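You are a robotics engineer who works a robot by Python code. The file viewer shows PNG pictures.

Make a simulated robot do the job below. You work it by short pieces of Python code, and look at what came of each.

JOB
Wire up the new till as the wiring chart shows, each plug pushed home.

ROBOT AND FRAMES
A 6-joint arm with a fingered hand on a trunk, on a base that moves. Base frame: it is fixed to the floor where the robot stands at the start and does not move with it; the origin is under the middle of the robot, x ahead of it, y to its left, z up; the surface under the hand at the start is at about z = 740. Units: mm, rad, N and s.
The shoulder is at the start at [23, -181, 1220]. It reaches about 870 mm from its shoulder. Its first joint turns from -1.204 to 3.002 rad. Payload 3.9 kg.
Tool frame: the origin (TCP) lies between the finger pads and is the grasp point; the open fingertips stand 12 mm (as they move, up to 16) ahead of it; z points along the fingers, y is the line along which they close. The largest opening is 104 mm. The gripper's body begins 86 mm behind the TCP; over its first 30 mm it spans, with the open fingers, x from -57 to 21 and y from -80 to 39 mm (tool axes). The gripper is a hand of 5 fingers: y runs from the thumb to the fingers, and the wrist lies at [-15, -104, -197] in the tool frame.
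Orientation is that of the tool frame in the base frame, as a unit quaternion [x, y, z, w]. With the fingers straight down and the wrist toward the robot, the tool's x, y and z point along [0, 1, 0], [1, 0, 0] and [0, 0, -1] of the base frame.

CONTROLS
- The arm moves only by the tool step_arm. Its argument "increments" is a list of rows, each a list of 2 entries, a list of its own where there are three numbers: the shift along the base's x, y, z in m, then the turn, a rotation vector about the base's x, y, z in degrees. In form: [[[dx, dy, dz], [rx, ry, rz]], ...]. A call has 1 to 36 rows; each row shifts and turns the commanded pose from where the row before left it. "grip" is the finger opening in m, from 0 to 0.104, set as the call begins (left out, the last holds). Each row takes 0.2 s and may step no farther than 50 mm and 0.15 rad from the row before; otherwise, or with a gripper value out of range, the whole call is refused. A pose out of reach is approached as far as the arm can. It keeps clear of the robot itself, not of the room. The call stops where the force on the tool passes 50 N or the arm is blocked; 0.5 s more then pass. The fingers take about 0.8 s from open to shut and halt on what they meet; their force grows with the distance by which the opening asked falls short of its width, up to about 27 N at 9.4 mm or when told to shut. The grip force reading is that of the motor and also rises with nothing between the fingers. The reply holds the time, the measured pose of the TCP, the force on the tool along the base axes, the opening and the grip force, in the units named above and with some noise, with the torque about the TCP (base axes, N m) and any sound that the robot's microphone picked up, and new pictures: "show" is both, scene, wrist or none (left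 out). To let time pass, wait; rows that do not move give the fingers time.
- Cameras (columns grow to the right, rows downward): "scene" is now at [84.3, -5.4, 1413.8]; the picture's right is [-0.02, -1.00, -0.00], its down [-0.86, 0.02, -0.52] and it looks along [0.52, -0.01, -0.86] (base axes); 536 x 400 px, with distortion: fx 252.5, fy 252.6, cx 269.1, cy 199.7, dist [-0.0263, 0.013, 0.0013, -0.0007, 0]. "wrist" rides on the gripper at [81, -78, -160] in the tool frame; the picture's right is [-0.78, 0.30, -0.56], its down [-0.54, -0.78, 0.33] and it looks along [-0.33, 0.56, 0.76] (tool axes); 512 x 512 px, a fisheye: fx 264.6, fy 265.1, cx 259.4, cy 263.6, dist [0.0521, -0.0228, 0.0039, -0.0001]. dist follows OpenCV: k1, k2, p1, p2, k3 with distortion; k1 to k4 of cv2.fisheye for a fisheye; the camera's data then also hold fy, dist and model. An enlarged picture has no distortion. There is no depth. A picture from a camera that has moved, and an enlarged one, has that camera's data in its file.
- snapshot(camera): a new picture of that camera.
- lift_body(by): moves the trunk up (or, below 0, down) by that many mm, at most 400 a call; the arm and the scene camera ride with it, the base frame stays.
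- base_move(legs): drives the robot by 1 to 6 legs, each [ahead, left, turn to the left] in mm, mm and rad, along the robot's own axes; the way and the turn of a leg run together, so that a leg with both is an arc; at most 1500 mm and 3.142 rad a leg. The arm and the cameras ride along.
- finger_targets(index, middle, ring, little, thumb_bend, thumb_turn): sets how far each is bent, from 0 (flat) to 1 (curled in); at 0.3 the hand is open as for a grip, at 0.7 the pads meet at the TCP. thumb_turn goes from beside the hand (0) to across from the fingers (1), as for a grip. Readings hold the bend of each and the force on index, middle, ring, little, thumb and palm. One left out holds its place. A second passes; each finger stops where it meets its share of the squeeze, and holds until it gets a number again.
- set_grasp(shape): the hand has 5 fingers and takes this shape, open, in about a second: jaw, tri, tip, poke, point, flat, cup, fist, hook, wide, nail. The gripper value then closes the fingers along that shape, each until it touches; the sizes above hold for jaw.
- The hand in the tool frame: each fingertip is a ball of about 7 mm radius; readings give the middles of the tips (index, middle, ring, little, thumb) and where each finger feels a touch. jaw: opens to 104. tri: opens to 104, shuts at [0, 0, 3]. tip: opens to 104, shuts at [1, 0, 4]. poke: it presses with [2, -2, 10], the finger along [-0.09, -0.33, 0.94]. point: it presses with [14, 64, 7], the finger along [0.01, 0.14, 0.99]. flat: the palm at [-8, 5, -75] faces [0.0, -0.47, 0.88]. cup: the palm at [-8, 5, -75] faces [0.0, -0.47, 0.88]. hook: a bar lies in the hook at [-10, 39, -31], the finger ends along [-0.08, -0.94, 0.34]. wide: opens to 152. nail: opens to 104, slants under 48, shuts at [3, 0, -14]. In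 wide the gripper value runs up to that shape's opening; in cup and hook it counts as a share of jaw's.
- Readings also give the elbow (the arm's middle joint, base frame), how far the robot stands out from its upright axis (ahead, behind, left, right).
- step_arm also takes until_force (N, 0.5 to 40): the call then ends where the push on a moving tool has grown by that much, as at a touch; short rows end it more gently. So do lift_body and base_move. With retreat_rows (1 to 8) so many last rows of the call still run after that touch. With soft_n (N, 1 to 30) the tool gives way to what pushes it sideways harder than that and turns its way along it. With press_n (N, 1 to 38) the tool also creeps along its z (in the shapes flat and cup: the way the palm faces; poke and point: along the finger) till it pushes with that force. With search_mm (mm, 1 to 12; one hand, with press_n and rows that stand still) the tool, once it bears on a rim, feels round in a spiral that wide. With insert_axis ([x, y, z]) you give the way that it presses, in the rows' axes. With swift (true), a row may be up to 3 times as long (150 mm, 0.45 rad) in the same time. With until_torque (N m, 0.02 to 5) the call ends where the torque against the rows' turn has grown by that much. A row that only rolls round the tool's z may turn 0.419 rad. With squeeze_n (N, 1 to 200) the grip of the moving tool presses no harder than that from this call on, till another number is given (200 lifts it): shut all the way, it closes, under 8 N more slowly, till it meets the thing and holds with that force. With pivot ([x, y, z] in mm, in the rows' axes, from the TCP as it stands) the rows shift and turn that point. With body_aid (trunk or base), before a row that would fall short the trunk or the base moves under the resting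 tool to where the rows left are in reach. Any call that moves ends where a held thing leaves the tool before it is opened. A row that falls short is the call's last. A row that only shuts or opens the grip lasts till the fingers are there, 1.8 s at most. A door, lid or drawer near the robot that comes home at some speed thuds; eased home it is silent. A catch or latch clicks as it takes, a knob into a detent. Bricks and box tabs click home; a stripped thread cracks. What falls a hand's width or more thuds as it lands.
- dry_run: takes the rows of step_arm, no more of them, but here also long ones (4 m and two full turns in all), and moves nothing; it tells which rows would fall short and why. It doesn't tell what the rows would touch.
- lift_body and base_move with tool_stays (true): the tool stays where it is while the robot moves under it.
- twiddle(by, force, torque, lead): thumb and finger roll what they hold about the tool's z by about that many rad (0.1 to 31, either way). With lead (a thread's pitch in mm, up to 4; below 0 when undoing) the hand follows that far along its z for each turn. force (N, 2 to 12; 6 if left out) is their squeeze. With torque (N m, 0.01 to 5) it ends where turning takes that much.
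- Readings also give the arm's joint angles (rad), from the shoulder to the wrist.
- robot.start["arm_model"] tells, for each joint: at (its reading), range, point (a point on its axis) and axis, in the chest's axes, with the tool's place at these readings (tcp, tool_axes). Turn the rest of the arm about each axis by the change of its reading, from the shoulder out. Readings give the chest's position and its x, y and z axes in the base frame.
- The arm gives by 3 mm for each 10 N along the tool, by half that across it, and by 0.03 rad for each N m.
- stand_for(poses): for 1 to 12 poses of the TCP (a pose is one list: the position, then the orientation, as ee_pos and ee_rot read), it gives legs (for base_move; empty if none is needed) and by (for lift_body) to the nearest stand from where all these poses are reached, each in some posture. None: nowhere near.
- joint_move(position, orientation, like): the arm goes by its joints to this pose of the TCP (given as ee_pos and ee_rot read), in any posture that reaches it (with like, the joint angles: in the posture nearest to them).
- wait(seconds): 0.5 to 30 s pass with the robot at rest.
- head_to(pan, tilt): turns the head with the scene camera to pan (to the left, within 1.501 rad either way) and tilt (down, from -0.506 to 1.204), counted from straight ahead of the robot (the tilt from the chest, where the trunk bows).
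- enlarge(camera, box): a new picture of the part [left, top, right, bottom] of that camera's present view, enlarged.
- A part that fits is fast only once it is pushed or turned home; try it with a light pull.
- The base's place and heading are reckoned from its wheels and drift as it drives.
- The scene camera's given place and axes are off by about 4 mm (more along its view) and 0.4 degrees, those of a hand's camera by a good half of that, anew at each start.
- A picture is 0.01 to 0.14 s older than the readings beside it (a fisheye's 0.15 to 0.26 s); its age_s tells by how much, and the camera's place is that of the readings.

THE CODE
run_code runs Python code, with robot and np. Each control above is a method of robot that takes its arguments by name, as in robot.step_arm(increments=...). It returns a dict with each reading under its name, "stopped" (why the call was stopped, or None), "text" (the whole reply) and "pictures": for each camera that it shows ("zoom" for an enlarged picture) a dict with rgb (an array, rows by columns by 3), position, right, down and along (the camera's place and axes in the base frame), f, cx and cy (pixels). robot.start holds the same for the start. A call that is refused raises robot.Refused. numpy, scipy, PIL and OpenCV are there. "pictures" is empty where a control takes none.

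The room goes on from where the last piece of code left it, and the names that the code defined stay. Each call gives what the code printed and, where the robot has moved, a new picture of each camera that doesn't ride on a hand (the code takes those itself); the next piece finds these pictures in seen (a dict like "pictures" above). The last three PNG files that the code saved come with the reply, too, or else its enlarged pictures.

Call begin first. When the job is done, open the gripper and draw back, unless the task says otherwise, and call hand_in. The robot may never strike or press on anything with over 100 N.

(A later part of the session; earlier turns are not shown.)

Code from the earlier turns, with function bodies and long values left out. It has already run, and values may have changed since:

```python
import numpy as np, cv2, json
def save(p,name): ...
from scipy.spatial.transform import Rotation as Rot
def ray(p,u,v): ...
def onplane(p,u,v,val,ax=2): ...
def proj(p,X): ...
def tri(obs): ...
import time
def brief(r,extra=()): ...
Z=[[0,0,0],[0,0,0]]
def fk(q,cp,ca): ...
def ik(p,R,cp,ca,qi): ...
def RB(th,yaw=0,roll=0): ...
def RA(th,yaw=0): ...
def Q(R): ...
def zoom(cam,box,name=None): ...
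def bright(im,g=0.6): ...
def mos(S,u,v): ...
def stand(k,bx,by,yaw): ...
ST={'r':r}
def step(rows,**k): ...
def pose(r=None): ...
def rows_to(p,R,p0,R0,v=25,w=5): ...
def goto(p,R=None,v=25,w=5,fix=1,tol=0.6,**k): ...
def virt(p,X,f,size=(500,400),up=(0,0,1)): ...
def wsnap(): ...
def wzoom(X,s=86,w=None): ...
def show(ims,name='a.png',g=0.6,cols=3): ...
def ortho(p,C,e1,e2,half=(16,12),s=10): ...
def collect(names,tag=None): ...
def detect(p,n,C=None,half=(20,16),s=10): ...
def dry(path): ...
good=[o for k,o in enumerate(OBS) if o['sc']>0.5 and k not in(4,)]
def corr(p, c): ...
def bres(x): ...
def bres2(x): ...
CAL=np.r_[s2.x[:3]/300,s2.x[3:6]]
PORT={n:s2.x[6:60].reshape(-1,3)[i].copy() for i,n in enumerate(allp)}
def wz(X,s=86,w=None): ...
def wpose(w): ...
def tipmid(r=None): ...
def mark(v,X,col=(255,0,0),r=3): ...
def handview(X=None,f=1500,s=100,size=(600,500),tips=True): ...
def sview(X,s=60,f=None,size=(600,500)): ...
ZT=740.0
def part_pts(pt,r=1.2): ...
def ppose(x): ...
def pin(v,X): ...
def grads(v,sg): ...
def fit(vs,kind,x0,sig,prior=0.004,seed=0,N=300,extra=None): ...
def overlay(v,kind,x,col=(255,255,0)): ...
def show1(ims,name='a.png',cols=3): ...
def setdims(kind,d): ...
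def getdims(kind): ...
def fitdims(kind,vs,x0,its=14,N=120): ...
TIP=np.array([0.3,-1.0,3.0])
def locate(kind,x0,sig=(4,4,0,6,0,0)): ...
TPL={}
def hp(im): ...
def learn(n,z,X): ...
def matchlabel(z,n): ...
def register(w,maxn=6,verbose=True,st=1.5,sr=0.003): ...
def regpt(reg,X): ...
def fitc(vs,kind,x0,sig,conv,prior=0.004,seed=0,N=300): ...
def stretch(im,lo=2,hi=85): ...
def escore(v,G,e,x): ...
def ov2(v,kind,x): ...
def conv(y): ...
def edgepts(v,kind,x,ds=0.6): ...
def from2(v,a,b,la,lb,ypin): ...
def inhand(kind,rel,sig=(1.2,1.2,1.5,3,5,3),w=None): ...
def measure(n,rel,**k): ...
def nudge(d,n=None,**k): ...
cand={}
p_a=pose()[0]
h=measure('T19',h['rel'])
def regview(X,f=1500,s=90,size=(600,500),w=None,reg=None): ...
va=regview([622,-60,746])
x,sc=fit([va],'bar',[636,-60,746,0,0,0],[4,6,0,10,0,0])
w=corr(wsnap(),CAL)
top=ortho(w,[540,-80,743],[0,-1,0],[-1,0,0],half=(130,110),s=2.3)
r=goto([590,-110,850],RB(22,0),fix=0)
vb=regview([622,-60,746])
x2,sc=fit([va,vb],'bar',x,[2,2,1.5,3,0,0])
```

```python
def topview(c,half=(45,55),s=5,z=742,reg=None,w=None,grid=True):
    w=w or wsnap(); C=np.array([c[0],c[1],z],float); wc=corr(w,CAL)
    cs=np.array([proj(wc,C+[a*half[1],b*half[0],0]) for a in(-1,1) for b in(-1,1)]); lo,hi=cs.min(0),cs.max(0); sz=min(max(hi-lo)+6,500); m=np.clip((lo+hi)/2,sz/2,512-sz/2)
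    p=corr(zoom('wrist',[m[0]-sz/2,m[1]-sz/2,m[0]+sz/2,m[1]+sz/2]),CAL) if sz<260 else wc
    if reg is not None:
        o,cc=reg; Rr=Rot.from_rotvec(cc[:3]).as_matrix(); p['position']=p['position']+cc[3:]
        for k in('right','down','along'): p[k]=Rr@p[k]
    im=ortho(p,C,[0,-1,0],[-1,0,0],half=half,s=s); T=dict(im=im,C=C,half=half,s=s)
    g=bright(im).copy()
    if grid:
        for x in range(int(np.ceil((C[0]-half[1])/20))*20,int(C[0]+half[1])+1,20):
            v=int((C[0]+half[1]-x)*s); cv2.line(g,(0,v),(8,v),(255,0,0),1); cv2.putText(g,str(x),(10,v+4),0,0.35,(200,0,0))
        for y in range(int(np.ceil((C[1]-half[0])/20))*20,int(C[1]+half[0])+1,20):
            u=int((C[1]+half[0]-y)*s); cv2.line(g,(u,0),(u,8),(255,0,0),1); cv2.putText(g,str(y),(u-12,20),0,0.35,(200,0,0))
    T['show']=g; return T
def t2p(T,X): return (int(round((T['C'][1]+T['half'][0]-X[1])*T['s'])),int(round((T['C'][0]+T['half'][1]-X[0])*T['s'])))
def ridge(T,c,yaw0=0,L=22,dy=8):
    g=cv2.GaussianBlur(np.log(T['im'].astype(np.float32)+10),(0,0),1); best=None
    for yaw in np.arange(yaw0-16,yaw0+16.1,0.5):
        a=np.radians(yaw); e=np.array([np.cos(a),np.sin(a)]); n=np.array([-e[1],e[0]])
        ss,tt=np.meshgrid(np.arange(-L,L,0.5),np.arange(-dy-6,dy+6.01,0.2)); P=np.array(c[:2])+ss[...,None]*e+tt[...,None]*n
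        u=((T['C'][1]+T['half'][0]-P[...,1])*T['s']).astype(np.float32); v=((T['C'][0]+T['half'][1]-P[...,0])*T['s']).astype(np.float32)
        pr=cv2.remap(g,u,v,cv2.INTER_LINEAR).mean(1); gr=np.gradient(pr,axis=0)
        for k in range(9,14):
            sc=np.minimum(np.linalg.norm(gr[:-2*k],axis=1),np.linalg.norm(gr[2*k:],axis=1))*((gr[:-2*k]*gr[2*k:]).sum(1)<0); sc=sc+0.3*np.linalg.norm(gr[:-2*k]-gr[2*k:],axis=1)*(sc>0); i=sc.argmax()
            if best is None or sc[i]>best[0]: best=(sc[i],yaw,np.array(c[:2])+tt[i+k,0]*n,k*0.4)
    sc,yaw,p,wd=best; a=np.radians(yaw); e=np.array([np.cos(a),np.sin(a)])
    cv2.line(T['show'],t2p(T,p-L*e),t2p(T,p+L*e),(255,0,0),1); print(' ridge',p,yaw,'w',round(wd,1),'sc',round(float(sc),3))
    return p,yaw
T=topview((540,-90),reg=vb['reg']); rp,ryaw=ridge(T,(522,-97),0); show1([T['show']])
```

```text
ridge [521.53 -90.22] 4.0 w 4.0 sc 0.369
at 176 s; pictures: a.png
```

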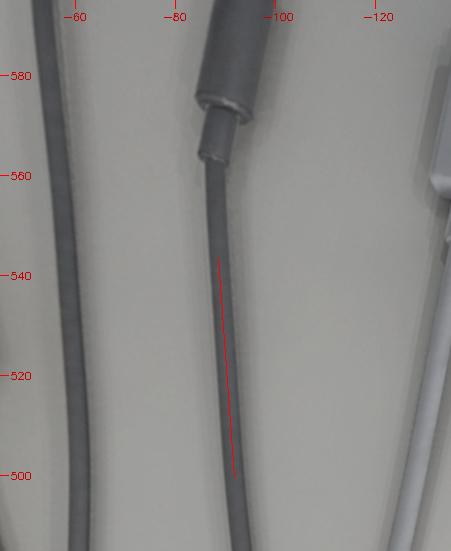

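```python
WID=dict(bar=10.8,usb=16,vid=21,lan=15,usbc=12); HH=dict(bar=5.4,usb=4,vid=5,lan=6,usbc=3.3)
TH=45
def unreg(reg,X):
    o,c=reg; return Rot.from_rotvec(-c[:3]).apply(np.array(X)-o-c[3:])+o
def hover(kind,x,extra=10,sig=(2.5,2.5,0,4,0,0),back=12,hz=26):
    t,Rp=ppose(x); C=t+Rp@[-back,0,0]; R=RB(TH,x[3])
    r=goto(C+[0,0,hz]-R@TIP,R,grip=(WID[kind]+extra)/1000,fix=0); ST['r']=robot.wait(seconds=0.5)
    v=regview(C,f=1700,s=80); x,sc=fit([v],kind,x,sig); print(' locate',x,round(sc,2),v['reg'][1][3:])
    return x,v
def pick(kind,x,reg,back=12,sq=8,dy=0):
    t,Rp=ppose(x); C=unreg(reg,t+Rp@[-back,dy,0]); R=RB(TH,x[3]); C[2]=ZT+8.8
    r=goto(C+[0,0,6]-R@TIP,R,tol=0.7)
    r=step([[[0,0,-0.001],[0,0,0]]]*14,until_force=2.5); print(' down',r['ee_pos'],r['finger forces'],r.get('touch'))
    r=robot.wait(seconds=0.5)
    r=step([Z]*6,grip=0.0,squeeze_n=sq); print(' shut',r['ee_pos'],r['finger_gap'],r['gripper_force'],r['finger forces'],r.get('mean force'))
    p0,R0=pose(); return (R0.T@(unreg(reg,t)-p0),R0.T@Rp)
x,v=hover('bar',np.r_[x2[:2],ZT+5.4,x2[3:]])
rel=pick('bar',x,v['reg'])
r=step([[[-0.001,0,0.003],[0,0,0]]]*4+[Z]*2,squeeze_n=4); brief(r,['fingertips','touch'])
h=inhand('bar',rel); print(h['x'],h['sc'],h['rel'][0]+h['rel'][1]@[-13,0,0])
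show1([ov2(v,'bar',x),h['im']])
```

```text
locate [636.02 -53.06 745.4    2.64   0.     0.  ] 0.59 [ 0.96  0.81 -0.74]
 down [620.0, -54.9, 751.8] [0.5, 0.1, 0.0, 0.0, 0.0, 0.0] [[2.6, 19.0, 12.1], None, None, None, None]
 shut [619.2, -53.9, 752.1] 5.2 7.9 [7.8, 0.0, 0.0, 0.0, 6.1, 0.1] [-0.05, 0.66, 1.99]
t=185.8 pos=[616.2, -54.5, 763.4] rot=[-0.024, 0.924, 0.006, 0.383] F=[-0.3, 0.3, -0.4] T=[-0.01, 0.03, 0.02] gap=6.1 gf=3.2 ff=[2.2, 0.0, 0.0, 0.1, 2.2, 0.0] stop=None
  fingertips=[[2.0, 9.4, 4.7], [-8.2, -3.1, -54.7], [-25.3, -6.5, -61.5], [-36.3, -7.3, -66.9], [-0.7, -12.2, 2.8]]
  touch=[[3.4, 4.0, 5.6], None, None, None, [2.3, -6.7, 4.9]]
[631.69 -57.04 754.81   2.24  -1.41  -0.  ] 0.5369484093705187 [ 5.42 -1.36  7.57]
at 186 s; pictures: scene, a.png
```

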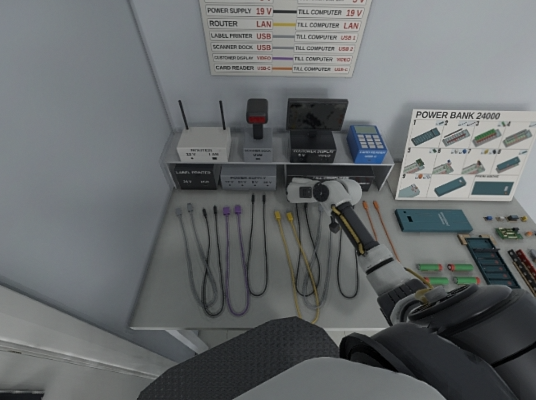

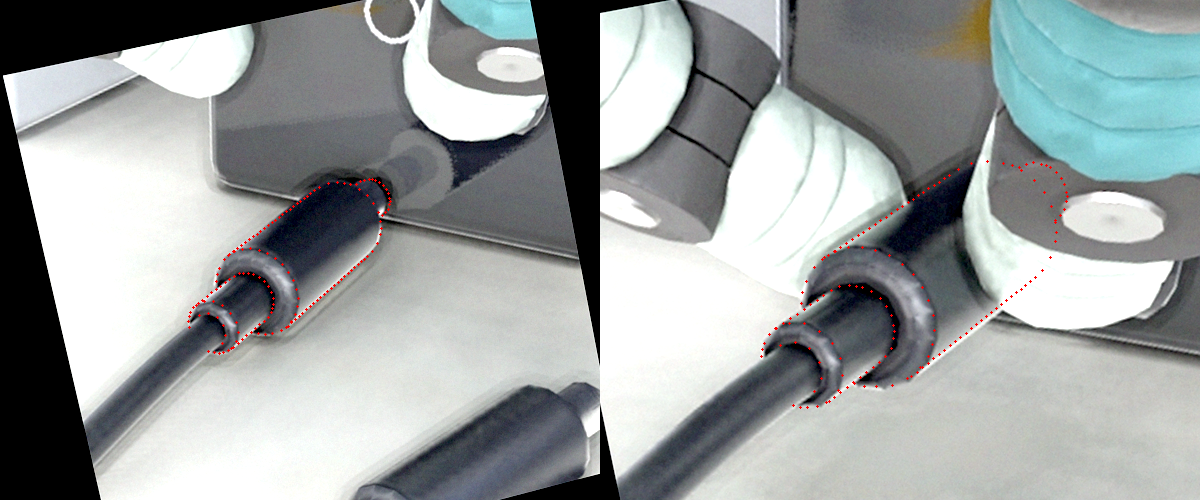

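```python
def tool_for(rel,pt_plug,X,Rplug):
    R=Rplug@rel[1].T; return np.array(X,float)-R@(rel[0]+rel[1]@np.array(pt_plug,float)),R
def Rz(a): return Rot.from_euler('z',a,degrees=True).as_matrix()
rel=h['rel']
r=goto([570,-62,772],RB(45,3),v=8,fix=0); brief(r)
R=RB(45,ryaw); P=np.r_[rp,760]-R@(rel[0]+rel[1]@[-13,0,0])
r=goto(P,R,v=8,fix=0); brief(r); ST['r']=robot.wait(seconds=0.5)
h=inhand('bar',rel); reg=register(h['w'],verbose=False); print(h['x'],h['sc'],h['rel'][0]+h['rel'][1]@[-13,0,0],reg[1][3:])
T=topview((520,-90),reg=reg,w=h['w']); rp2,ryaw2=ridge(T,rp,ryaw)
show1([h['im'],T['show'],bright(virt(h['w'],pose()[0]-[20,0,10],500,(600,500))['rgb'])])
```

```text
t=187.7 pos=[568.3, -62.6, 771.1] rot=[-0.022, 0.924, 0.011, 0.382] F=[-0.1, 0.2, 0.0] T=[0.0, -0.01, 0.0] gap=6.1 gf=2.4 ff=[2.3, 0.0, 0.0, 0.0, 2.2, 0.1] stop=None
t=190.1 pos=[521.9, -87.8, 767.8] rot=[-0.03, 0.922, 0.015, 0.385] F=[0.1, -0.3, -0.3] T=[0.01, 0.02, -0.02] gap=6.1 gf=3.1 ff=[2.1, 0.1, 0.0, 0.0, 2.2, 0.0] stop=None
[536.76 -88.25 759.22   4.41  -2.88   0.  ] 0.5999777295946591 [ 5.96 -1.25  7.95] [ 0.86 -0.    0.95]
 ridge [521.74 -91.6 ] 9.0 w 4.4 sc 0.183
at 191 s; pictures: scene, a.png
```

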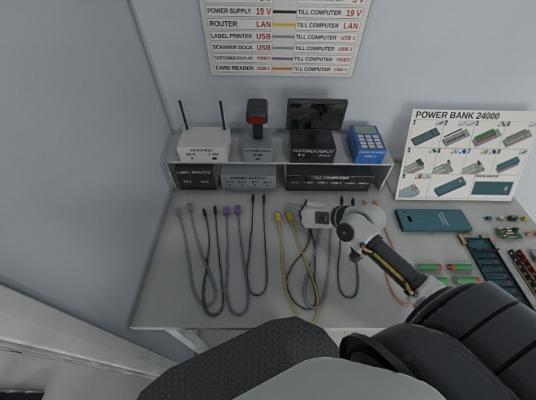

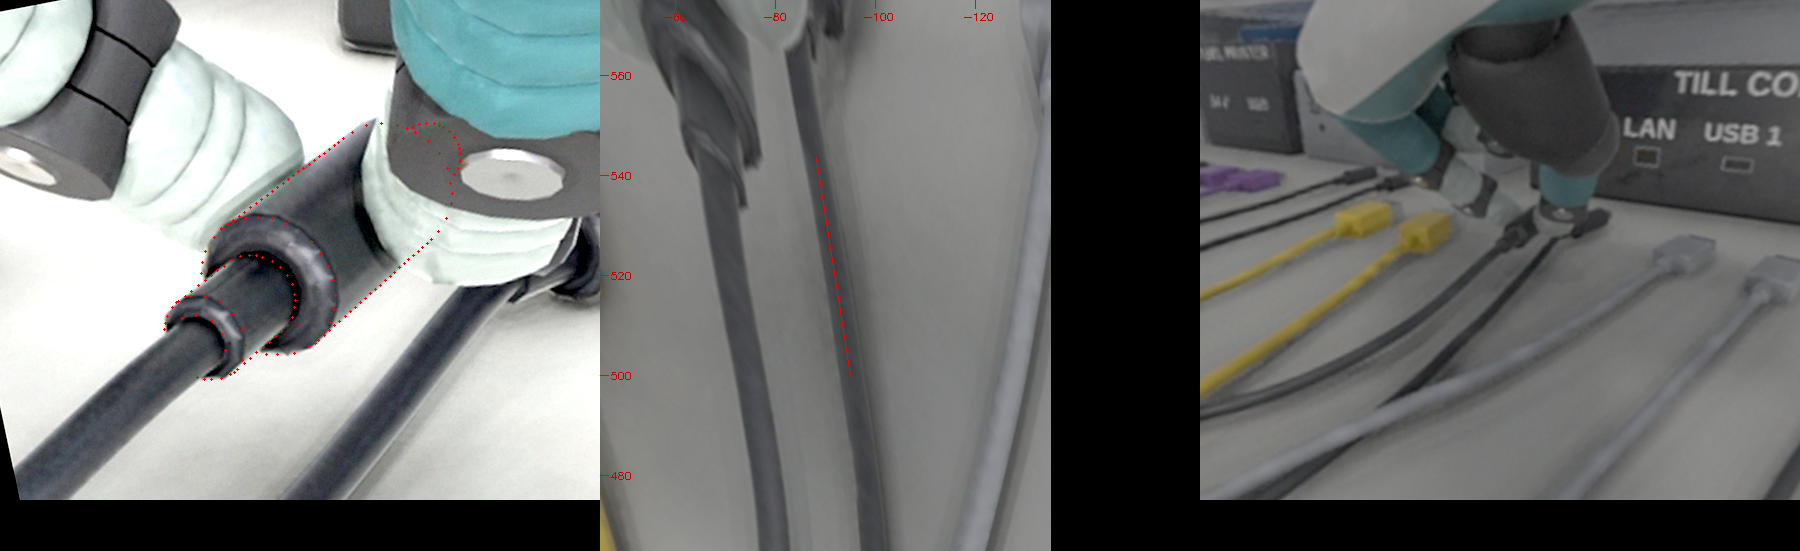

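```python
rel=h['rel']; R=Rz(ryaw2-h['x'][3])@h['R0']
P=unreg(reg,np.r_[rp2,ZT+9.4+0.5])-R@(rel[0]+rel[1]@[-13,0,0])
r=goto(P+[0,0,3],R,v=4,tol=0.5); brief(r)
r=nudge([0,0,-3]); brief(r,['touch'])
a=handview(f=2000,s=70)
r=step([Z]*3,squeeze_n=1); brief(r,['touch'])
r=step([[[0,0,-0.0007],[0,0,0]]]*12,until_force=4); brief(r,['touch','fingertips'])
r=robot.wait(seconds=0.5); brief(r,['touch','mean force'])
b=handview(f=2000,s=70); show([a,b])
```

```text
t=191.8 pos=[522.6, -92.6, 762.2] rot=[-0.067, 0.92, 0.026, 0.385] F=[0.5, 0.6, 0.3] T=[-0.03, 0.02, 0.02] gap=6.1 gf=3.3 ff=[2.0, 0.1, 0.1, 0.0, 2.1, 0.0] stop=None
t=192.3 pos=[519.6, -92.4, 758.5] rot=[-0.067, 0.92, 0.026, 0.385] F=[-0.4, -0.5, -0.4] T=[-0.02, 0.01, 0.01] gap=6.1 gf=3.1 ff=[2.1, 0.0, 0.0, 0.1, 2.0, 0.0] stop=None
  touch=[[3.6, 3.6, 6.1], None, None, None, [2.0, -5.2, 5.6]]
t=193.4 pos=[519.6, -92.4, 758.5] rot=[-0.067, 0.921, 0.026, 0.384] F=[0.9, -0.6, 0.2] T=[-0.05, 0.0, 0.0] gap=5.0 gf=1.5 ff=[1.2, 0.0, 0.0, 0.0, 1.1, 0.0] stop=None
  touch=[[1.6, 3.7, 5.6], None, None, None, [1.5, -6.2, 5.2]]
t=196.2 pos=[519.1, -90.9, 754.0] rot=[-0.066, 0.92, 0.026, 0.385] F=[-0.9, -0.3, 2.6] T=[-0.01, 0.0, -0.03] gap=3.0 gf=0.7 ff=[1.5, 0.1, 0.0, 0.0, 2.2, 0.0] stop=stopped in row 11: the force on the tool changed by as much as was asked; the commanded pose now lies on the row's line, as far along as the tool got
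  touch=[[3.0, 3.4, 6.0], None, None, None, [1.1, -5.8, 6.2]]
  fingertips=[[0.8, 8.5, 4.8], [-9.0, -4.7, -49.4], [-25.2, -6.7, -57.8], [-37.8, -7.7, -64.4], [-0.9, -10.6, 2.8]]
t=196.7 pos=[519.1, -90.9, 754.0] rot=[-0.067, 0.92, 0.025, 0.385] F=[-0.1, -0.2, 3.8] T=[0.02, -0.01, 0.01] gap=3.0 gf=1.1 ff=[1.6, 0.1, 0.0, 0.0, 2.2, 0.0] stop=None
  touch=[[3.5, 3.0, 5.9], None, None, None, [2.1, -7.0, 5.6]]
  mean force=[0.21, -0.01, 2.5]
at 197 s; pictures: scene, a.png
```

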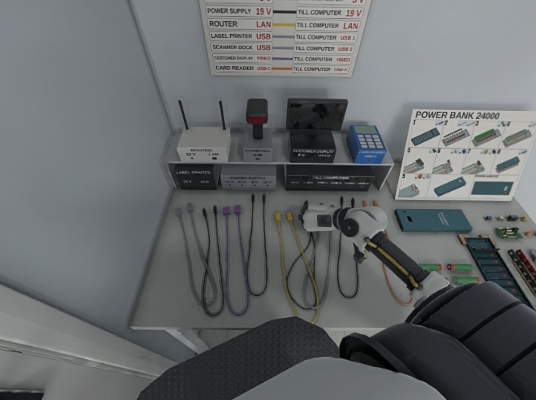

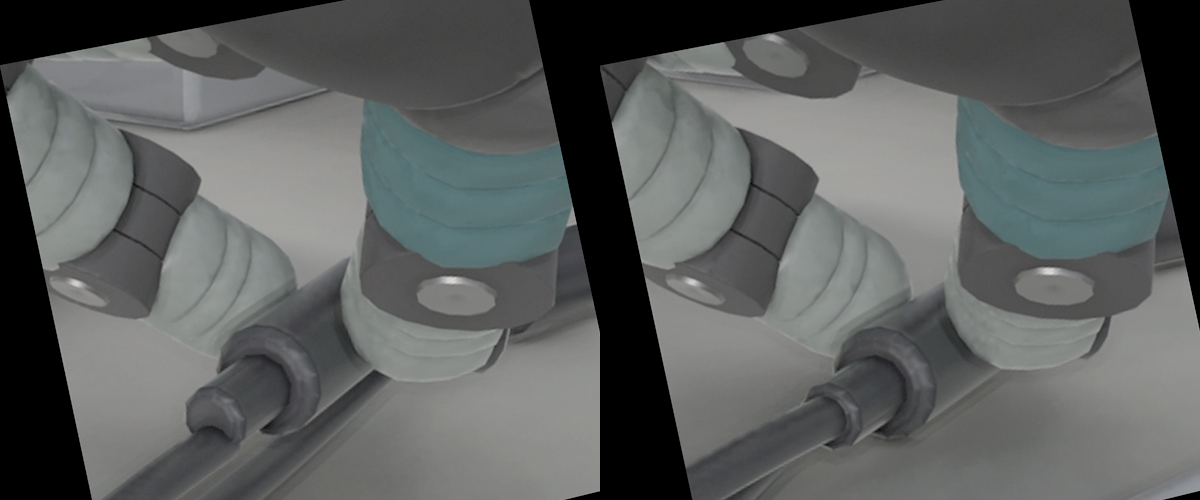

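```python
h=inhand('bar',rel); reg=register(h['w'],verbose=False); print(regpt(reg,h['t']),h['x'],h['sc'])
r=step([Z]*4,grip=0.018,squeeze_n=4)
a=handview(f=2000,s=70)
r=nudge([0,0,20]); ST['r']=robot.wait(seconds=0.5)
v=regview([522,-91,747],f=2000,s=70)
r=goto([560,-40,860],RB(15,0),fix=0); robot.wait(seconds=0.5)
v2=regview([522,-91,747],f=2000,s=80)
x,sc=fit([v,v2],'bar',[534,-89,747,9,0,0],[3,3,2,5,3,0]); print(x,sc)
show1([bright(a['rgb']),ov2(v,'bar',x),ov2(v2,'bar',x)])
```

```text
[536.34 -91.49 746.23] [536.55 -92.02 746.1    8.17  -2.23   0.  ] 0.4478163766102458
[538.03 -92.31 746.94   9.57   1.32   0.  ] 0.2660440015135316
at 203 s; pictures: scene, a.png
```

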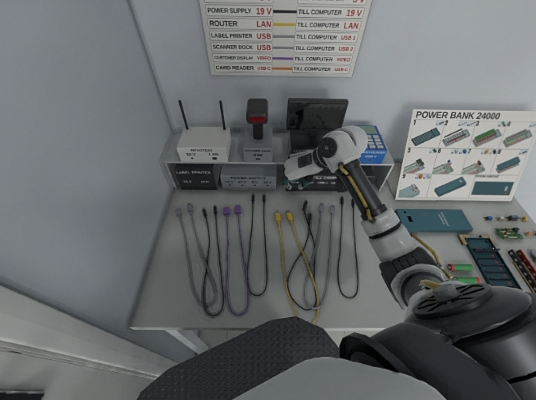

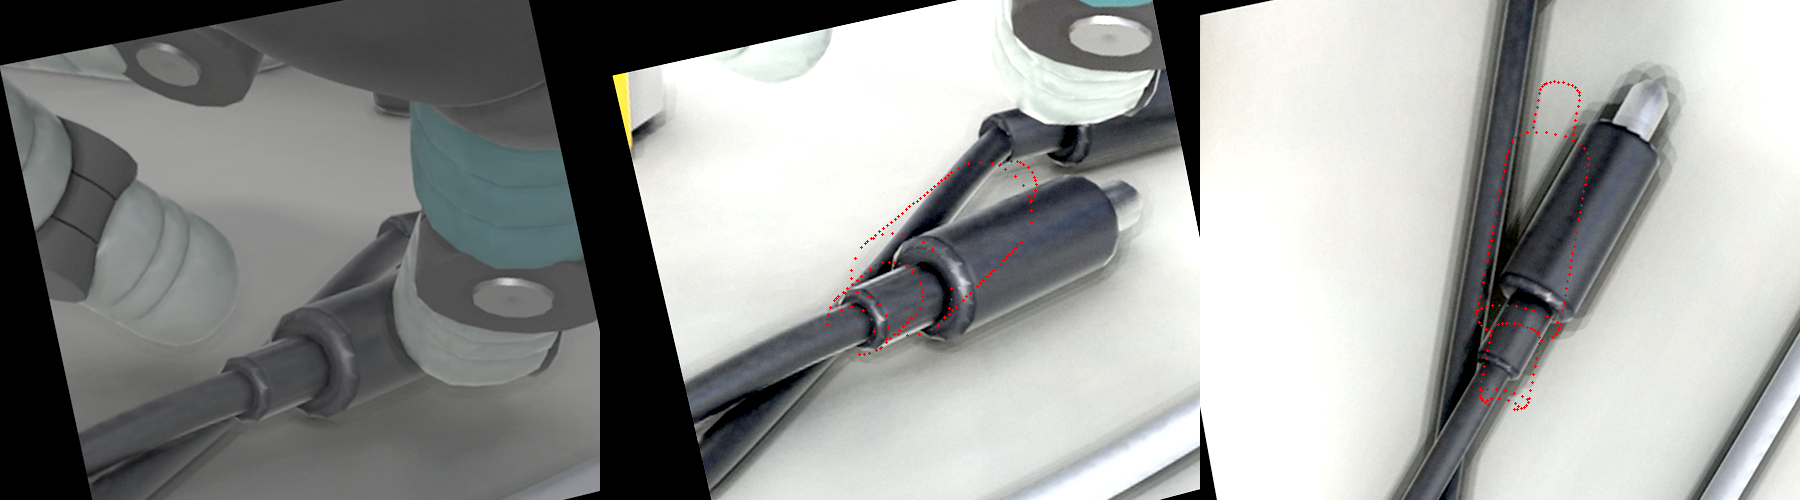

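```python
x,sc=fit([v,v2],'bar',[540,-103,745.6,-12,0,0],[3,3,0.7,6,2,0]); print(x,sc); o1=ov2(v2,'bar',x)
def pick(kind,x,reg,back=12,sq=4,dy=0,press=7,zs=0):
    t,Rp=ppose(x); C=unreg(reg,t+Rp@[-back,dy,0]); R=RB(TH,x[3]); C[2]=ZT+8.8+zs
    r=goto(C+[0,0,6]-R@TIP,R,tol=0.7)
    r=step([[[0,0,-0.001],[0,0,0]]]*18,until_force=press); print(' down',r['ee_pos'],r['finger forces'],r.get('touch'),r['wrist_force'])
    r=robot.wait(seconds=0.5)
    r=step([Z]*6,grip=0.0,squeeze_n=sq); print(' shut',r['ee_pos'],r['finger_gap'],r['gripper_force'],r['finger forces'],r.get('mean force'),r['fingertips'][0],r['fingertips'][4],r.get('touch'))
    p0,R0=pose(); return (R0.T@(unreg(reg,t)-p0),R0.T@Rp)
x[2]=745.4;x[4]=0
r=goto([535,-100,800],RB(45,x[3]),fix=0)
x,v=hover('bar',x,extra=9)
rel=pick('bar',x,v['reg'],back=10,sq=8,press=8)
a=handview(f=2000,s=70)
r=step([[[0,0,0.003],[0,0,0]]]*5+[Z]*2,squeeze_n=4); brief(r,['fingertips','touch'])
h=inhand('bar',rel); print(h['x'],h['sc'],h['rel'][0]+h['rel'][1]@[-13,0,0])
show1([o1,bright(a['rgb']),h['im']])
```

```text
[ 540.83 -103.04  745.93  -11.3    -0.06   -0.  ] 0.3931207512948671
 locate [ 542.53 -100.9   745.4    -8.56   -0.     -0.  ] 0.56 [ 1.3  0.4 -0.8]
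 down [529.3, -99.7, 751.4] [0.0, 0.1, 0.0, 0.0, 0.0, 0.1] None [1.3, -0.1, 2.9]
 shut [529.7, -97.7, 753.2] 0.0 7.8 [8.1, 0.0, 0.0, 0.0, 8.3, 0.0] [0.33, 1.45, 5.12] [1.4, 7.4, 4.9] [-1.1, -10.0, 3.5] [[4.0, 4.2, 5.6], None, None, None, [1.3, -6.4, 4.1]]
t=216.3 pos=[530.5, -97.6, 765.8] rot=[0.068, 0.922, -0.027, 0.38] F=[0.6, -0.8, 0.1] T=[0.01, 0.0, 0.0] gap=0.0 gf=4.3 ff=[0.0, 0.0, 0.0, 0.0, 0.1, 0.1] stop=None
  fingertips=[[2.5, 2.9, 4.5], [-9.5, -3.2, -53.7], [-24.7, -6.0, -61.8], [-36.7, -7.0, -67.2], [-1.3, -6.7, 2.9]]
  touch=None
[ 541.31 -105.29  756.44   -9.37    3.89   -0.  ] 0.25014810810800325 [ 8.09 -3.24  6.74]
at 216 s; pictures: scene, a.png
```

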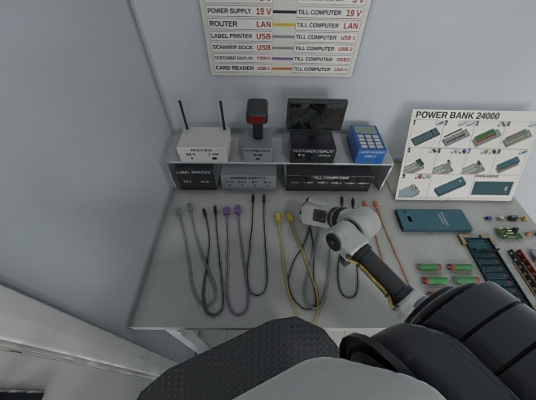

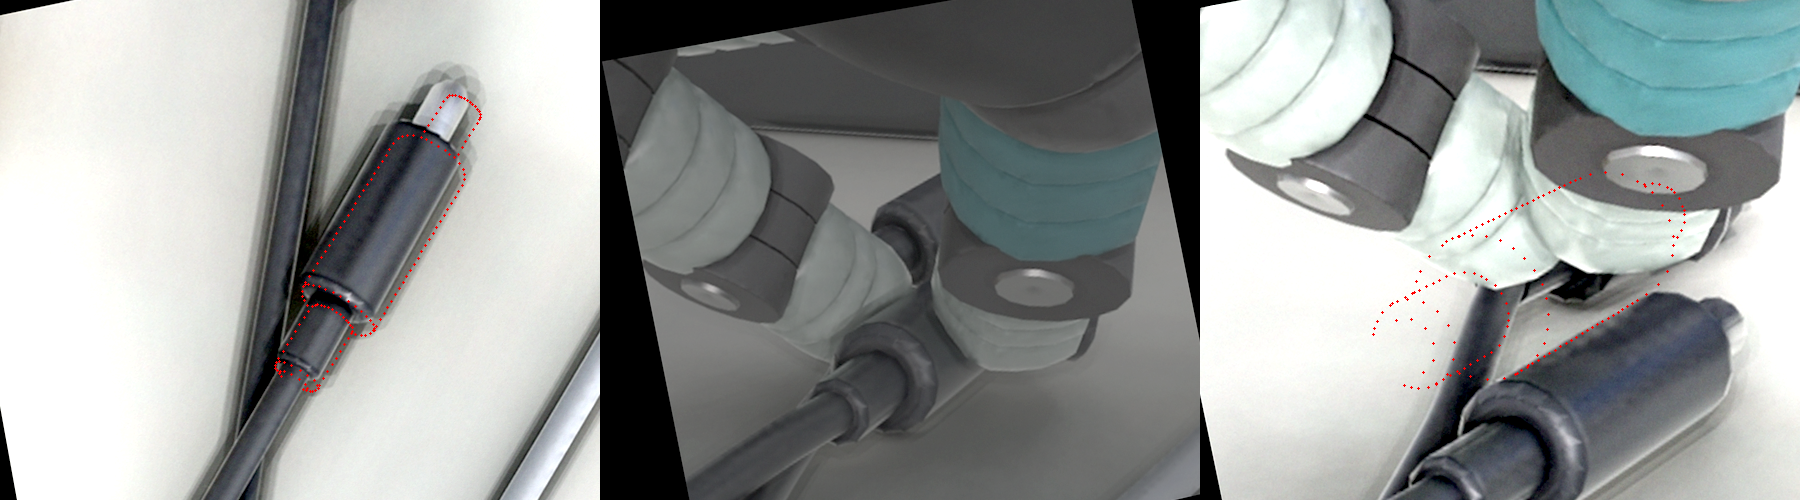

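```python
r=nudge([0,0,20],grip=0.02,squeeze_n=200)
r=goto([600,-15,780],RB(45),fix=0); r=goto([600,-15,756],RB(45))
def line(r):
    f=r['fingertips']; print(r['ee_pos'],r.get('mean force'),r['wrist_torque'],r['finger_gap'],r['gripper_force'],r['finger forces'],f[0],f[4],r.get('touch'),r['stopped'])
for i in range(10):
    r=step([[[0,0,-0.001],[0,0,0]],Z,Z,Z]); line(r)
    if r['mean force'][2]>7: break
a=handview(f=2000,s=70)
for g in (0.016,0.012,0.008):
    r=step([Z]*4,grip=g); line(r)
b=handview(f=2000,s=70)
r=nudge([0,0,15]); line(r); show([a,b,bright(sview(pose()[0]-[100,50,-50],90)['rgb'],1.3)])
```

```text
[599.9, -15.1, 756.3] [0.04, -0.08, 0.05] [0.01, -0.01, 0.01] 21.5 0.0 [0.1, 0.0, 0.0, 0.0, 0.0, 0.0] [-0.8, 17.3, 4.0] [-0.7, -17.2, 3.8] None None
[602.3, -16.2, 755.5] [0.33, -0.22, -0.2] [-0.03, 0.0, 0.02] 21.5 0.1 [0.0, 0.1, 0.0, 0.1, 0.1, 0.0] [-0.8, 17.3, 4.0] [-0.7, -17.2, 3.8] None None
[601.9, -15.8, 754.6] [0.07, 0.03, 0.2] [0.01, 0.03, -0.01] 21.5 0.1 [0.0, 0.0, 0.0, 0.1, 0.1, 0.0] [-0.8, 17.3, 4.0] [-0.7, -17.2, 3.8] None None
[601.6, -16.8, 753.6] [-0.03, -0.12, -0.14] [0.04, -0.04, 0.01] 21.5 0.1 [0.1, 0.1, 0.0, 0.1, 0.0, 0.0] [-0.8, 17.3, 4.0] [-0.7, -17.2, 3.8] None None
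[601.5, -17.5, 753.1] [0.23, 0.12, 0.21] [0.02, 0.0, -0.03] 21.5 0.0 [0.0, 0.0, 0.1, 0.0, 0.1, 0.0] [-0.8, 17.3, 4.0] [-0.7, -17.2, 3.8] None None
[602.4, -15.5, 752.4] [-0.13, -0.09, -0.05] [0.02, 0.0, -0.01] 21.5 0.0 [0.0, 0.0, 0.1, 0.0, 0.0, 0.1] [-0.8, 17.3, 4.0] [-0.7, -17.2, 3.8] None None
[602.1, -17.2, 752.1] [0.09, -0.19, -0.04] [0.0, 0.03, 0.0] 21.5 0.1 [0.0, 0.1, 0.0, 0.0, 0.0, 0.0] [-0.8, 17.3, 4.0] [-0.7, -17.2, 3.8] None None
[602.2, -16.9, 750.6] [0.06, -0.01, 0.15] [-0.01, -0.01, -0.04] 21.5 0.1 [0.3, 0.1, 0.1, 0.0, 0.7, 0.0] [-0.8, 17.3, 4.0] [-0.7, -17.2, 3.8] [[3.3, 17.6, 11.9], None, None, None, [2.7, -21.2, 11.8]] None
[601.7, -17.4, 750.7] [-0.65, -0.42, 3.19] [0.05, -0.06, 0.0] 19.3 0.0 [2.9, 0.1, 0.0, 0.0, 0.0, 0.0] [-0.8, 17.3, 4.0] [-0.7, -17.2, 3.8] [[3.3, 18.8, 12.5], None, None, None, None] None
[601.2, -15.2, 750.0] [0.07, -0.54, 4.8] [-0.01, -0.02, -0.02] 19.0 0.1 [1.9, 0.1, 0.0, 0.0, 2.8, 0.0] [-0.8, 17.3, 4.0] [-1.1, -18.2, 4.6] [[3.1, 18.5, 11.5], None, None, None, [3.0, -21.3, 12.6]] None
[601.2, -14.9, 750.4] [0.17, 0.37, 4.84] [0.02, 0.0, 0.0] 14.8 0.0 [1.8, 0.1, 0.0, 0.1, 0.2, 0.0] [-0.1, 18.0, 4.4] [0.5, -16.3, 2.7] [[2.2, 21.0, 13.3], None, None, None, None] stopped in row 3: the held thing left the tool; the commanded pose is now the measured one
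[601.9, -13.7, 750.2] [0.14, 0.2, 2.39] [0.0, 0.06, 0.02] 10.9 9.5 [0.0, 0.1, 0.0, 0.0, 0.0, 0.1] [1.4, 4.8, 2.0] [0.9, -6.2, -0.1] None stopped in row 2: the held thing left the tool; the commanded pose is now the measured one
[600.6, -13.9, 749.8] [-0.23, -0.2, 1.72] [-0.03, -0.05, 0.01] 6.3 0.1 [2.3, 0.1, 0.0, 0.0, 0.1, 0.0] [1.1, 11.5, 3.6] [0.1, -12.0, 2.8] [[2.8, 13.4, 13.5], None, None, None, None] None
[600.7, -14.5, 765.0] None [-0.02, 0.04, 0.04] 5.8 0.1 [0.1, 0.1, 0.0, 0.1, 0.1, 0.0] [0.9, 10.7, 4.3] [0.1, -12.0, 2.8] None None
at 234 s; pictures: scene, a.png
```

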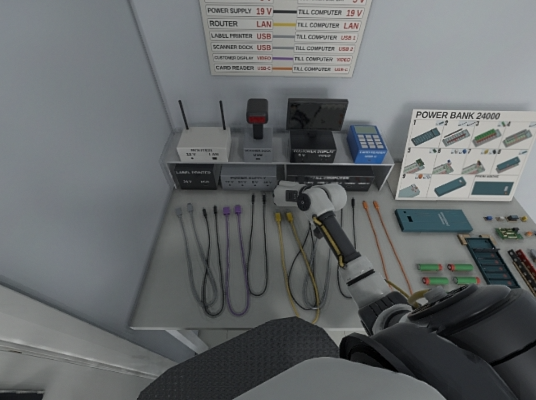

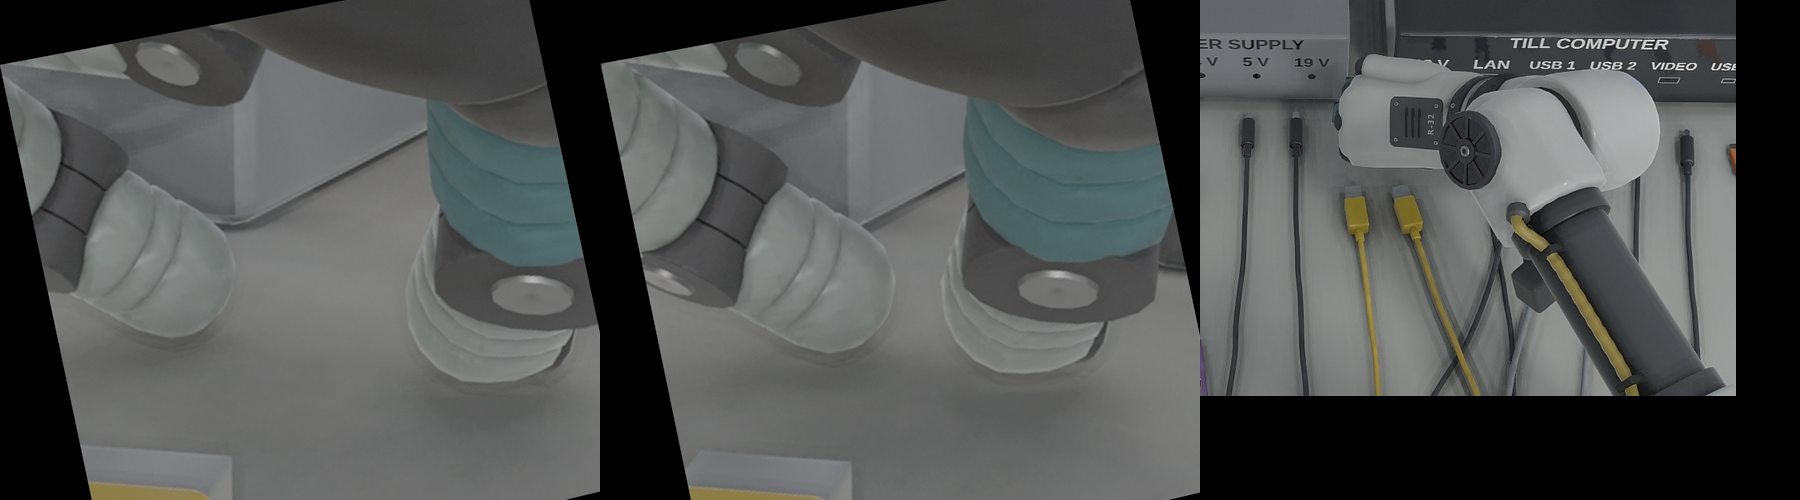

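```python
def pick(kind,x,reg,back=12,sq=10,dy=0,press=2.5,zs=0):
    t,Rp=ppose(x); C=unreg(reg,t+Rp@[-back,dy,0]); R=RB(TH,x[3]); C[2]=ZT+8.8+zs
    r=goto(C+[0,0,5]-R@TIP,R,tol=0.7)
    r=step([[[0,0,-0.001],[0,0,0]]]*12,until_force=press); print(' down',r['ee_pos'],r['finger forces'],r['wrist_force'])
    r=robot.wait(seconds=0.5)
    r=step([Z]*4,grip=0.0,squeeze_n=sq); print(' shut',r['ee_pos'],r['finger_gap'],r['gripper_force'],r['finger forces'],r.get('mean force'),r['fingertips'][0],r['fingertips'][4],r['stopped'])
    p0,R0=pose(); return (R0.T@(unreg(reg,t)-p0),R0.T@Rp)
def held(r=None):
    r=r or ST['r']; f=r['finger forces']; return f[0]>0.5 and f[4]>0.5
r=goto([560,-70,790],RB(45,-5),fix=0,grip=0.03)
x,v=hover('bar',[543,-101,745.4,-9,0,0],extra=9,sig=(4,4,0,8,0,0))
o1=ov2(v,'bar',x)
rel=pick('bar',x,v['reg'],back=11)
r=step([[[0,0,0.003],[0,0,0]]]*5+[Z]*2,squeeze_n=4); brief(r,['fingertips','touch'])
h=inhand('bar',rel); print(h['x'],h['sc'],h['rel'][0]+h['rel'][1]@[-13,0,0])
show1([o1,h['im']])
```

```text
locate [ 545.67 -108.73  745.4   -14.72    0.     -0.  ] 0.53 [ 1.52 -0.26 -0.97]
 down [531.8, -106.1, 751.5] [0.0, 0.0, 0.1, 0.0, 0.0, 0.1] [-0.3, -0.2, 2.2]
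 shut [531.8, -104.4, 752.2] 1.5 10.5 [8.7, 0.1, 0.0, 0.0, 9.6, 0.0] [0.49, 0.93, 2.86] [0.9, 7.4, 5.2] [-0.7, -10.7, 2.6] None
t=245.6 pos=[532.4, -104.4, 764.9] rot=[0.122, 0.916, -0.049, 0.38] F=[-0.2, -0.5, -0.9] T=[0.06, -0.02, -0.01] gap=0.0 gf=4.6 ff=[4.8, 0.0, 0.1, 0.0, 5.0, 0.0] stop=None
  fingertips=[[0.9, 7.4, 5.2], [-7.9, -2.4, -56.0], [-25.8, -5.5, -63.3], [-35.8, -6.5, -69.2], [-0.9, -11.3, 3.8]]
  touch=[[2.9, 2.5, 5.5], None, None, None, [1.8, -6.9, 4.9]]
[ 544.49 -112.14  758.66  -14.42   -0.98   -0.  ] 0.5394724628684869 [ 6.91 -3.21  5.62]
at 246 s; pictures: scene, a.png
```

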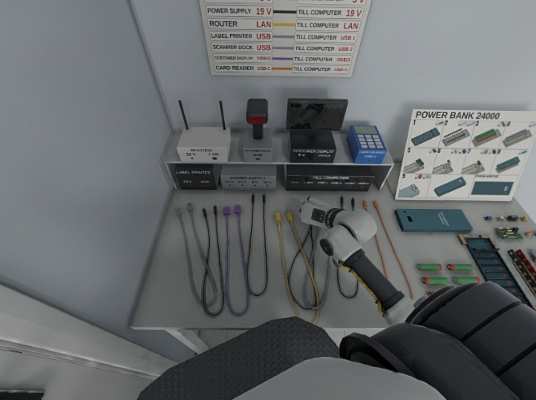

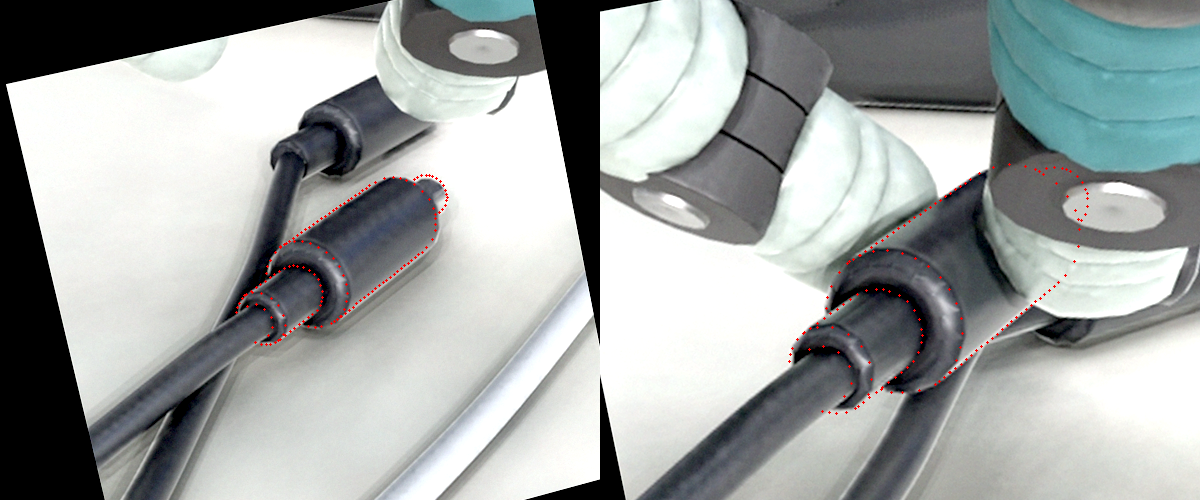

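```python
r=goto([545,-70,772],RB(45,0),v=8,fix=0)
r=goto([598,-35,772],RB(45,8),v=8,fix=0); print(held())
r=goto([598,-35,755],RB(45,8),v=5,fix=0)
r=step([Z]*3,grip=0.02); r=nudge([0,0,40])
r=robot.set_grasp(shape='nail'); r=step([Z]*3,grip=0.021,squeeze_n=5); print(r['fingertips'])
TIPN=np.array([2.5,-0.7,-14.2]); TIP0=TIP.copy(); TIP=TIPN
x,v=hover('bar',[612,-35,745.4,8,0,0],extra=10,sig=(4,4,0,8,0,0))
t,Rp=ppose(x); C=unreg(v['reg'],t+Rp@[-14,0,0]); R=RB(45,x[3]); C[2]=ZT+7
r=goto(C+[0,0,6]-R@TIP,R,tol=0.7)
r=step([[[0,0,-0.001],[0,0,0]]]*14,until_force=3); line(r)
r=step([Z]*3); line(r)
a=handview(C,f=2000,s=80); show1([ov2(v,'bar',x),bright(a['rgb'])])
```

```text
False
[[3.3, 18.2, -13.0], [-8.9, -4.1, -47.6], [-25.0, -7.2, -55.6], [-37.4, -8.1, -61.6], [3.1, -19.3, -15.5]]
 locate [611.44 -39.97 745.4    5.94   0.    -0.  ] 0.14 [ 0.72 -0.45 -0.24]
[608.1, -37.3, 740.8] None [-0.03, -0.04, -0.03] 21.2 0.1 [0.1, 0.0, 0.0, 0.1, 0.8, 0.0] [3.3, 18.2, -13.0] [2.0, -19.4, -14.7] [None, None, None, None, [8.1, -13.2, -8.1]] stopped in row 8: the force on the tool changed by as much as was asked; the commanded pose now lies on the row's line, as far along as the tool got
[608.2, -37.2, 740.9] [-0.3, 0.26, 0.6] [0.01, 0.01, 0.03] 21.2 0.1 [0.1, 0.0, 0.0, 0.0, 1.1, 0.0] [3.3, 18.2, -13.0] [2.0, -19.4, -14.7] [None, None, None, None, [8.6, -14.1, -7.7]] None
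at 264 s; pictures: scene, a.png
```

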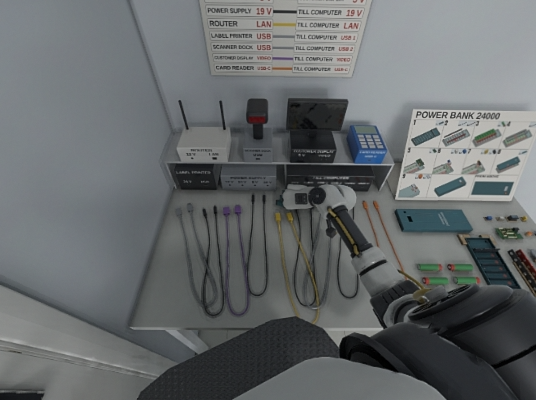

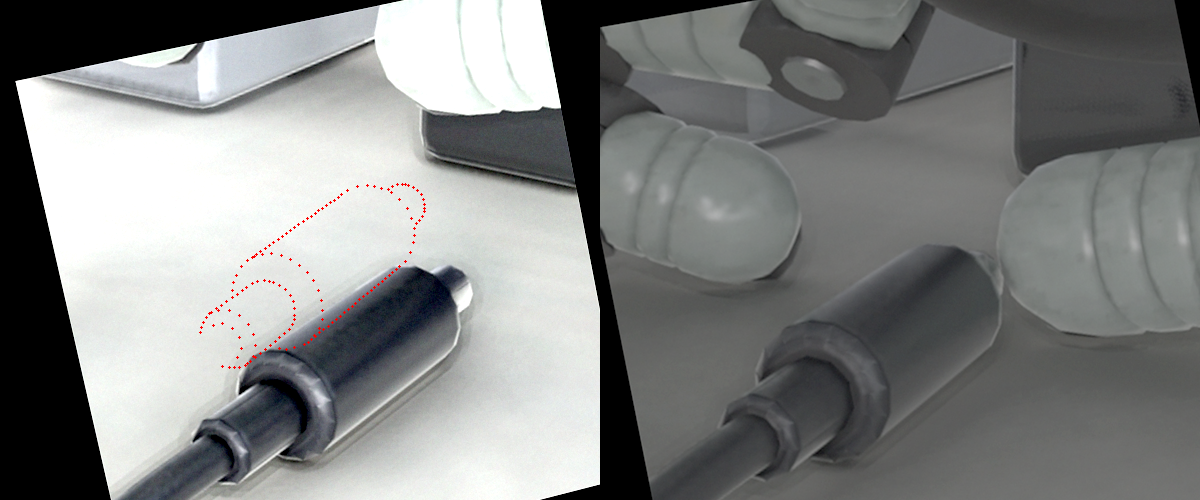

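```python
def coarse(v,kind,x0,rx=20,ry=20,ra=20):
    G=grads(v,3.5); best=[]
    for a in np.arange(-ra,ra+.1,4):
        xa=np.array(x0,float); xa[3]+=a; e=edgepts(v,kind,xa,ds=1.5)
        for dx in np.arange(-rx,rx+.1,2):
            for dy in np.arange(-ry,ry+.1,1):
                x=xa+[dx,dy,0,0,0,0]; best.append((escore(v,G,e,x),x))
    best.sort(key=lambda b:-b[0]); cands=[]
    for s,x in best:
        if all(np.linalg.norm((x-c)[[0,1,3]]*[0.5,1,0.3])>3 for c in cands): cands.append(x)
        if len(cands)==3: break
    res=[fit([v],kind,c,[2,1.2,0,3,0,0],prior=0.001,N=150) for c in cands]
    return max(res,key=lambda a:a[1])
def find(kind,x0,rx=16,ry=14,ra=16):
    ST['r']=robot.wait(seconds=0.5); t,Rp=ppose(x0); C=t+Rp@[-13,0,0]
    v=regview(C,f=1400,s=100); x,sc=coarse(v,kind,x0,rx,ry,ra); print(' find',x,round(sc,2),v['reg'][1][3:]); return x,v
r=nudge([-12,0,24])
t0=time.time(); x,v=find('bar',[595,-50,745.4,5,0,0]); print(time.time()-t0)
t,Rp=ppose(x); C=unreg(v['reg'],t+Rp@[-15,0,0]); R=RB(45,x[3]); C[2]=ZT+9
show1([ov2(v,'bar',x)])
```

```text
find [588.26 -52.76 745.4    7.43  -0.    -0.  ] 0.61 [1.38 0.8  0.41]
19.748549461364746
at 266 s; pictures: scene, a.png
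```

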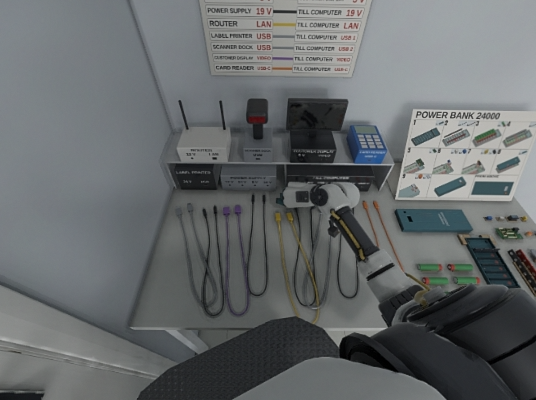

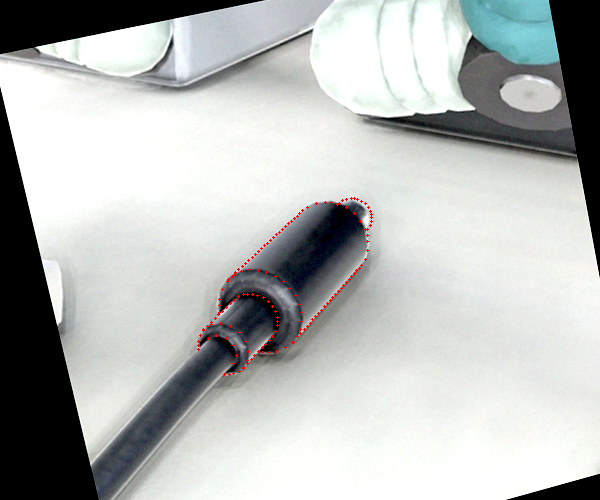

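```python
r=nudge([-10,0,25]); r=robot.set_grasp(shape='tip'); TIP=TIP0; r=step([Z]*3,grip=0.02)
r=goto(C+[0,0,20]-R@TIP,R,fix=0)
rel=pick('bar',x,v['reg'],back=12,sq=8)
r=step([[[0,0,0.002],[0,0,0]]]+[Z]*2,squeeze_n=4)
p0=pose()[0]; r=goto(p0+[30,28,1],RB(45,10),v=6,fix=0); line(r)
h=inhand('bar',rel)
r=step([Z]*3,grip=0.02); r=nudge([-10,0,40])
r=robot.set_grasp(shape='nail'); r=step([Z]*3,grip=0.021,squeeze_n=5); TIP=TIPN
x0=h['x'].copy(); x0[2]=745.4; x0[4:]=0
t,Rp=ppose(x0); R=RB(45,x0[3]); r=goto(t+Rp@[-13,0,28]-R@TIP,R,fix=0)
x,v=find('bar',x0,10,10,12); show1([h['im'],ov2(v,'bar',x)])
```

```text
down [572.9, -54.7, 750.3] [0.0, 0.1, 0.0, 0.0, 0.0, 0.0] [0.0, 0.3, 0.3]
 shut [571.7, -55.5, 751.5] 5.6 8.1 [9.2, 0.1, 0.0, 0.1, 6.2, 0.0] [0.05, 0.25, 1.99] [2.9, 6.9, 4.5] [-0.5, -12.3, 2.0] None
[601.6, -26.0, 753.9] None [-0.01, 0.01, -0.02] 7.0 3.2 [2.1, 0.0, 0.0, 0.0, 2.1, 0.0] [1.3, 8.5, 3.6] [-0.8, -12.6, 2.0] [[1.9, 3.1, 5.4], None, None, None, [1.7, -7.6, 4.9]] None
 find [617.8  -27.79 745.4    7.77  -0.     0.  ] 0.63 [ 0.63 -0.38  1.13]
at 289 s; pictures: scene, a.png
```

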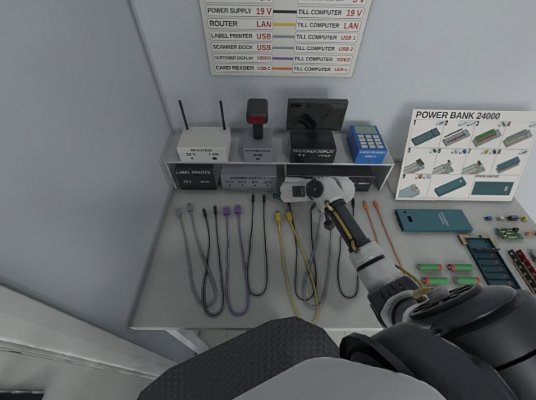

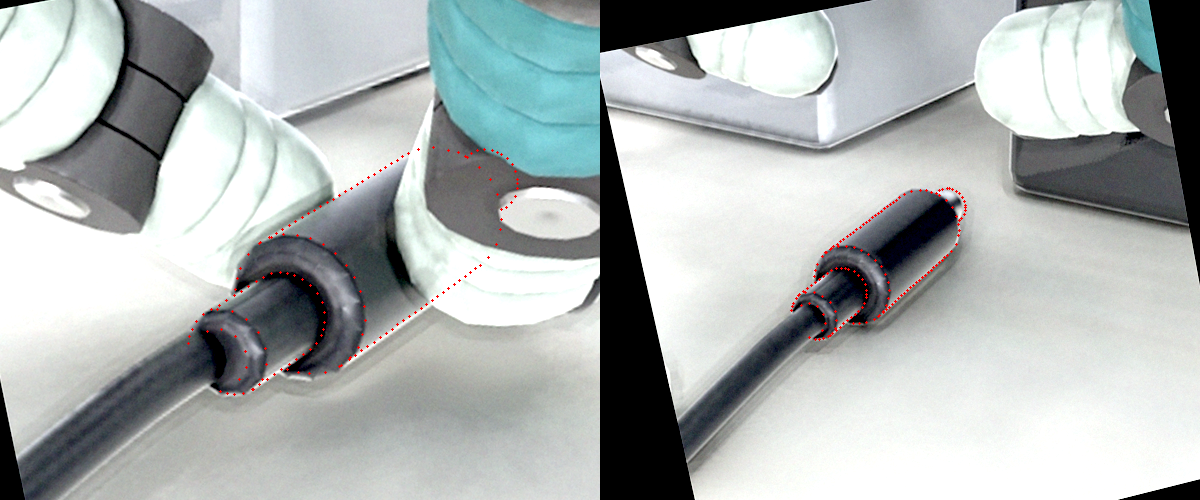

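```python
rel=pick('bar',x,v['reg'],back=16,sq=5,press=3)
a=handview(pose()[0]+pose()[1]@TIPN,f=2000,s=80)
r=step([[[0,0,0.003],[0,0,0]]]*3+[Z]*2); line(r)
b=handview(pose()[0]+pose()[1]@TIPN,f=2000,s=80); ims=[a,b]
if held():
    for sq in (12,200):
        r=step([Z]*6,grip=0,squeeze_n=sq); line(r); ims.append(handview(pose()[0]+pose()[1]@TIPN,f=2000,s=80))
show(ims,cols=2)
```

```text
down [612.5, -27.6, 740.3] [0.3, 0.0, 0.1, 0.0, 0.1, 0.0] [-0.3, -0.7, 0.6]
 shut [612.5, -27.9, 740.8] 5.8 3.2 [3.7, 0.1, 0.0, 0.0, 3.8, 0.0] [-0.17, 0.11, 0.95] [4.3, 8.3, -13.0] [2.7, -13.3, -15.2] None
[613.4, -27.1, 748.6] [-0.05, -0.51, -0.1] [-0.01, -0.02, -0.03] 5.7 2.6 [2.9, 0.1, 0.0, 0.0, 2.9, 0.0] [4.3, 8.3, -13.0] [2.7, -13.3, -15.2] [[3.2, 3.0, -10.7], None, None, None, [2.9, -6.8, -11.4]] None
[613.4, -27.0, 748.5] [-0.07, 0.04, -0.05] [0.0, 0.0, 0.0] 5.0 5.6 [5.0, 0.0, 0.0, 0.0, 4.9, 0.1] [3.6, 7.4, -12.9] [1.9, -12.8, -15.2] [[1.9, 2.5, -8.8], None, None, None, [0.8, -7.2, -10.0]] None
[613.4, -27.1, 748.5] [-0.23, -0.15, -0.15] [0.02, -0.01, 0.01] 4.0 12.1 [10.5, 0.0, 0.0, 0.0, 10.7, 0.1] [3.6, 7.4, -12.9] [1.9, -12.8, -15.2] [[1.2, 3.9, -8.2], None, None, None, [1.4, -8.6, -8.9]] None
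at 299 s; pictures: scene, a.png
```

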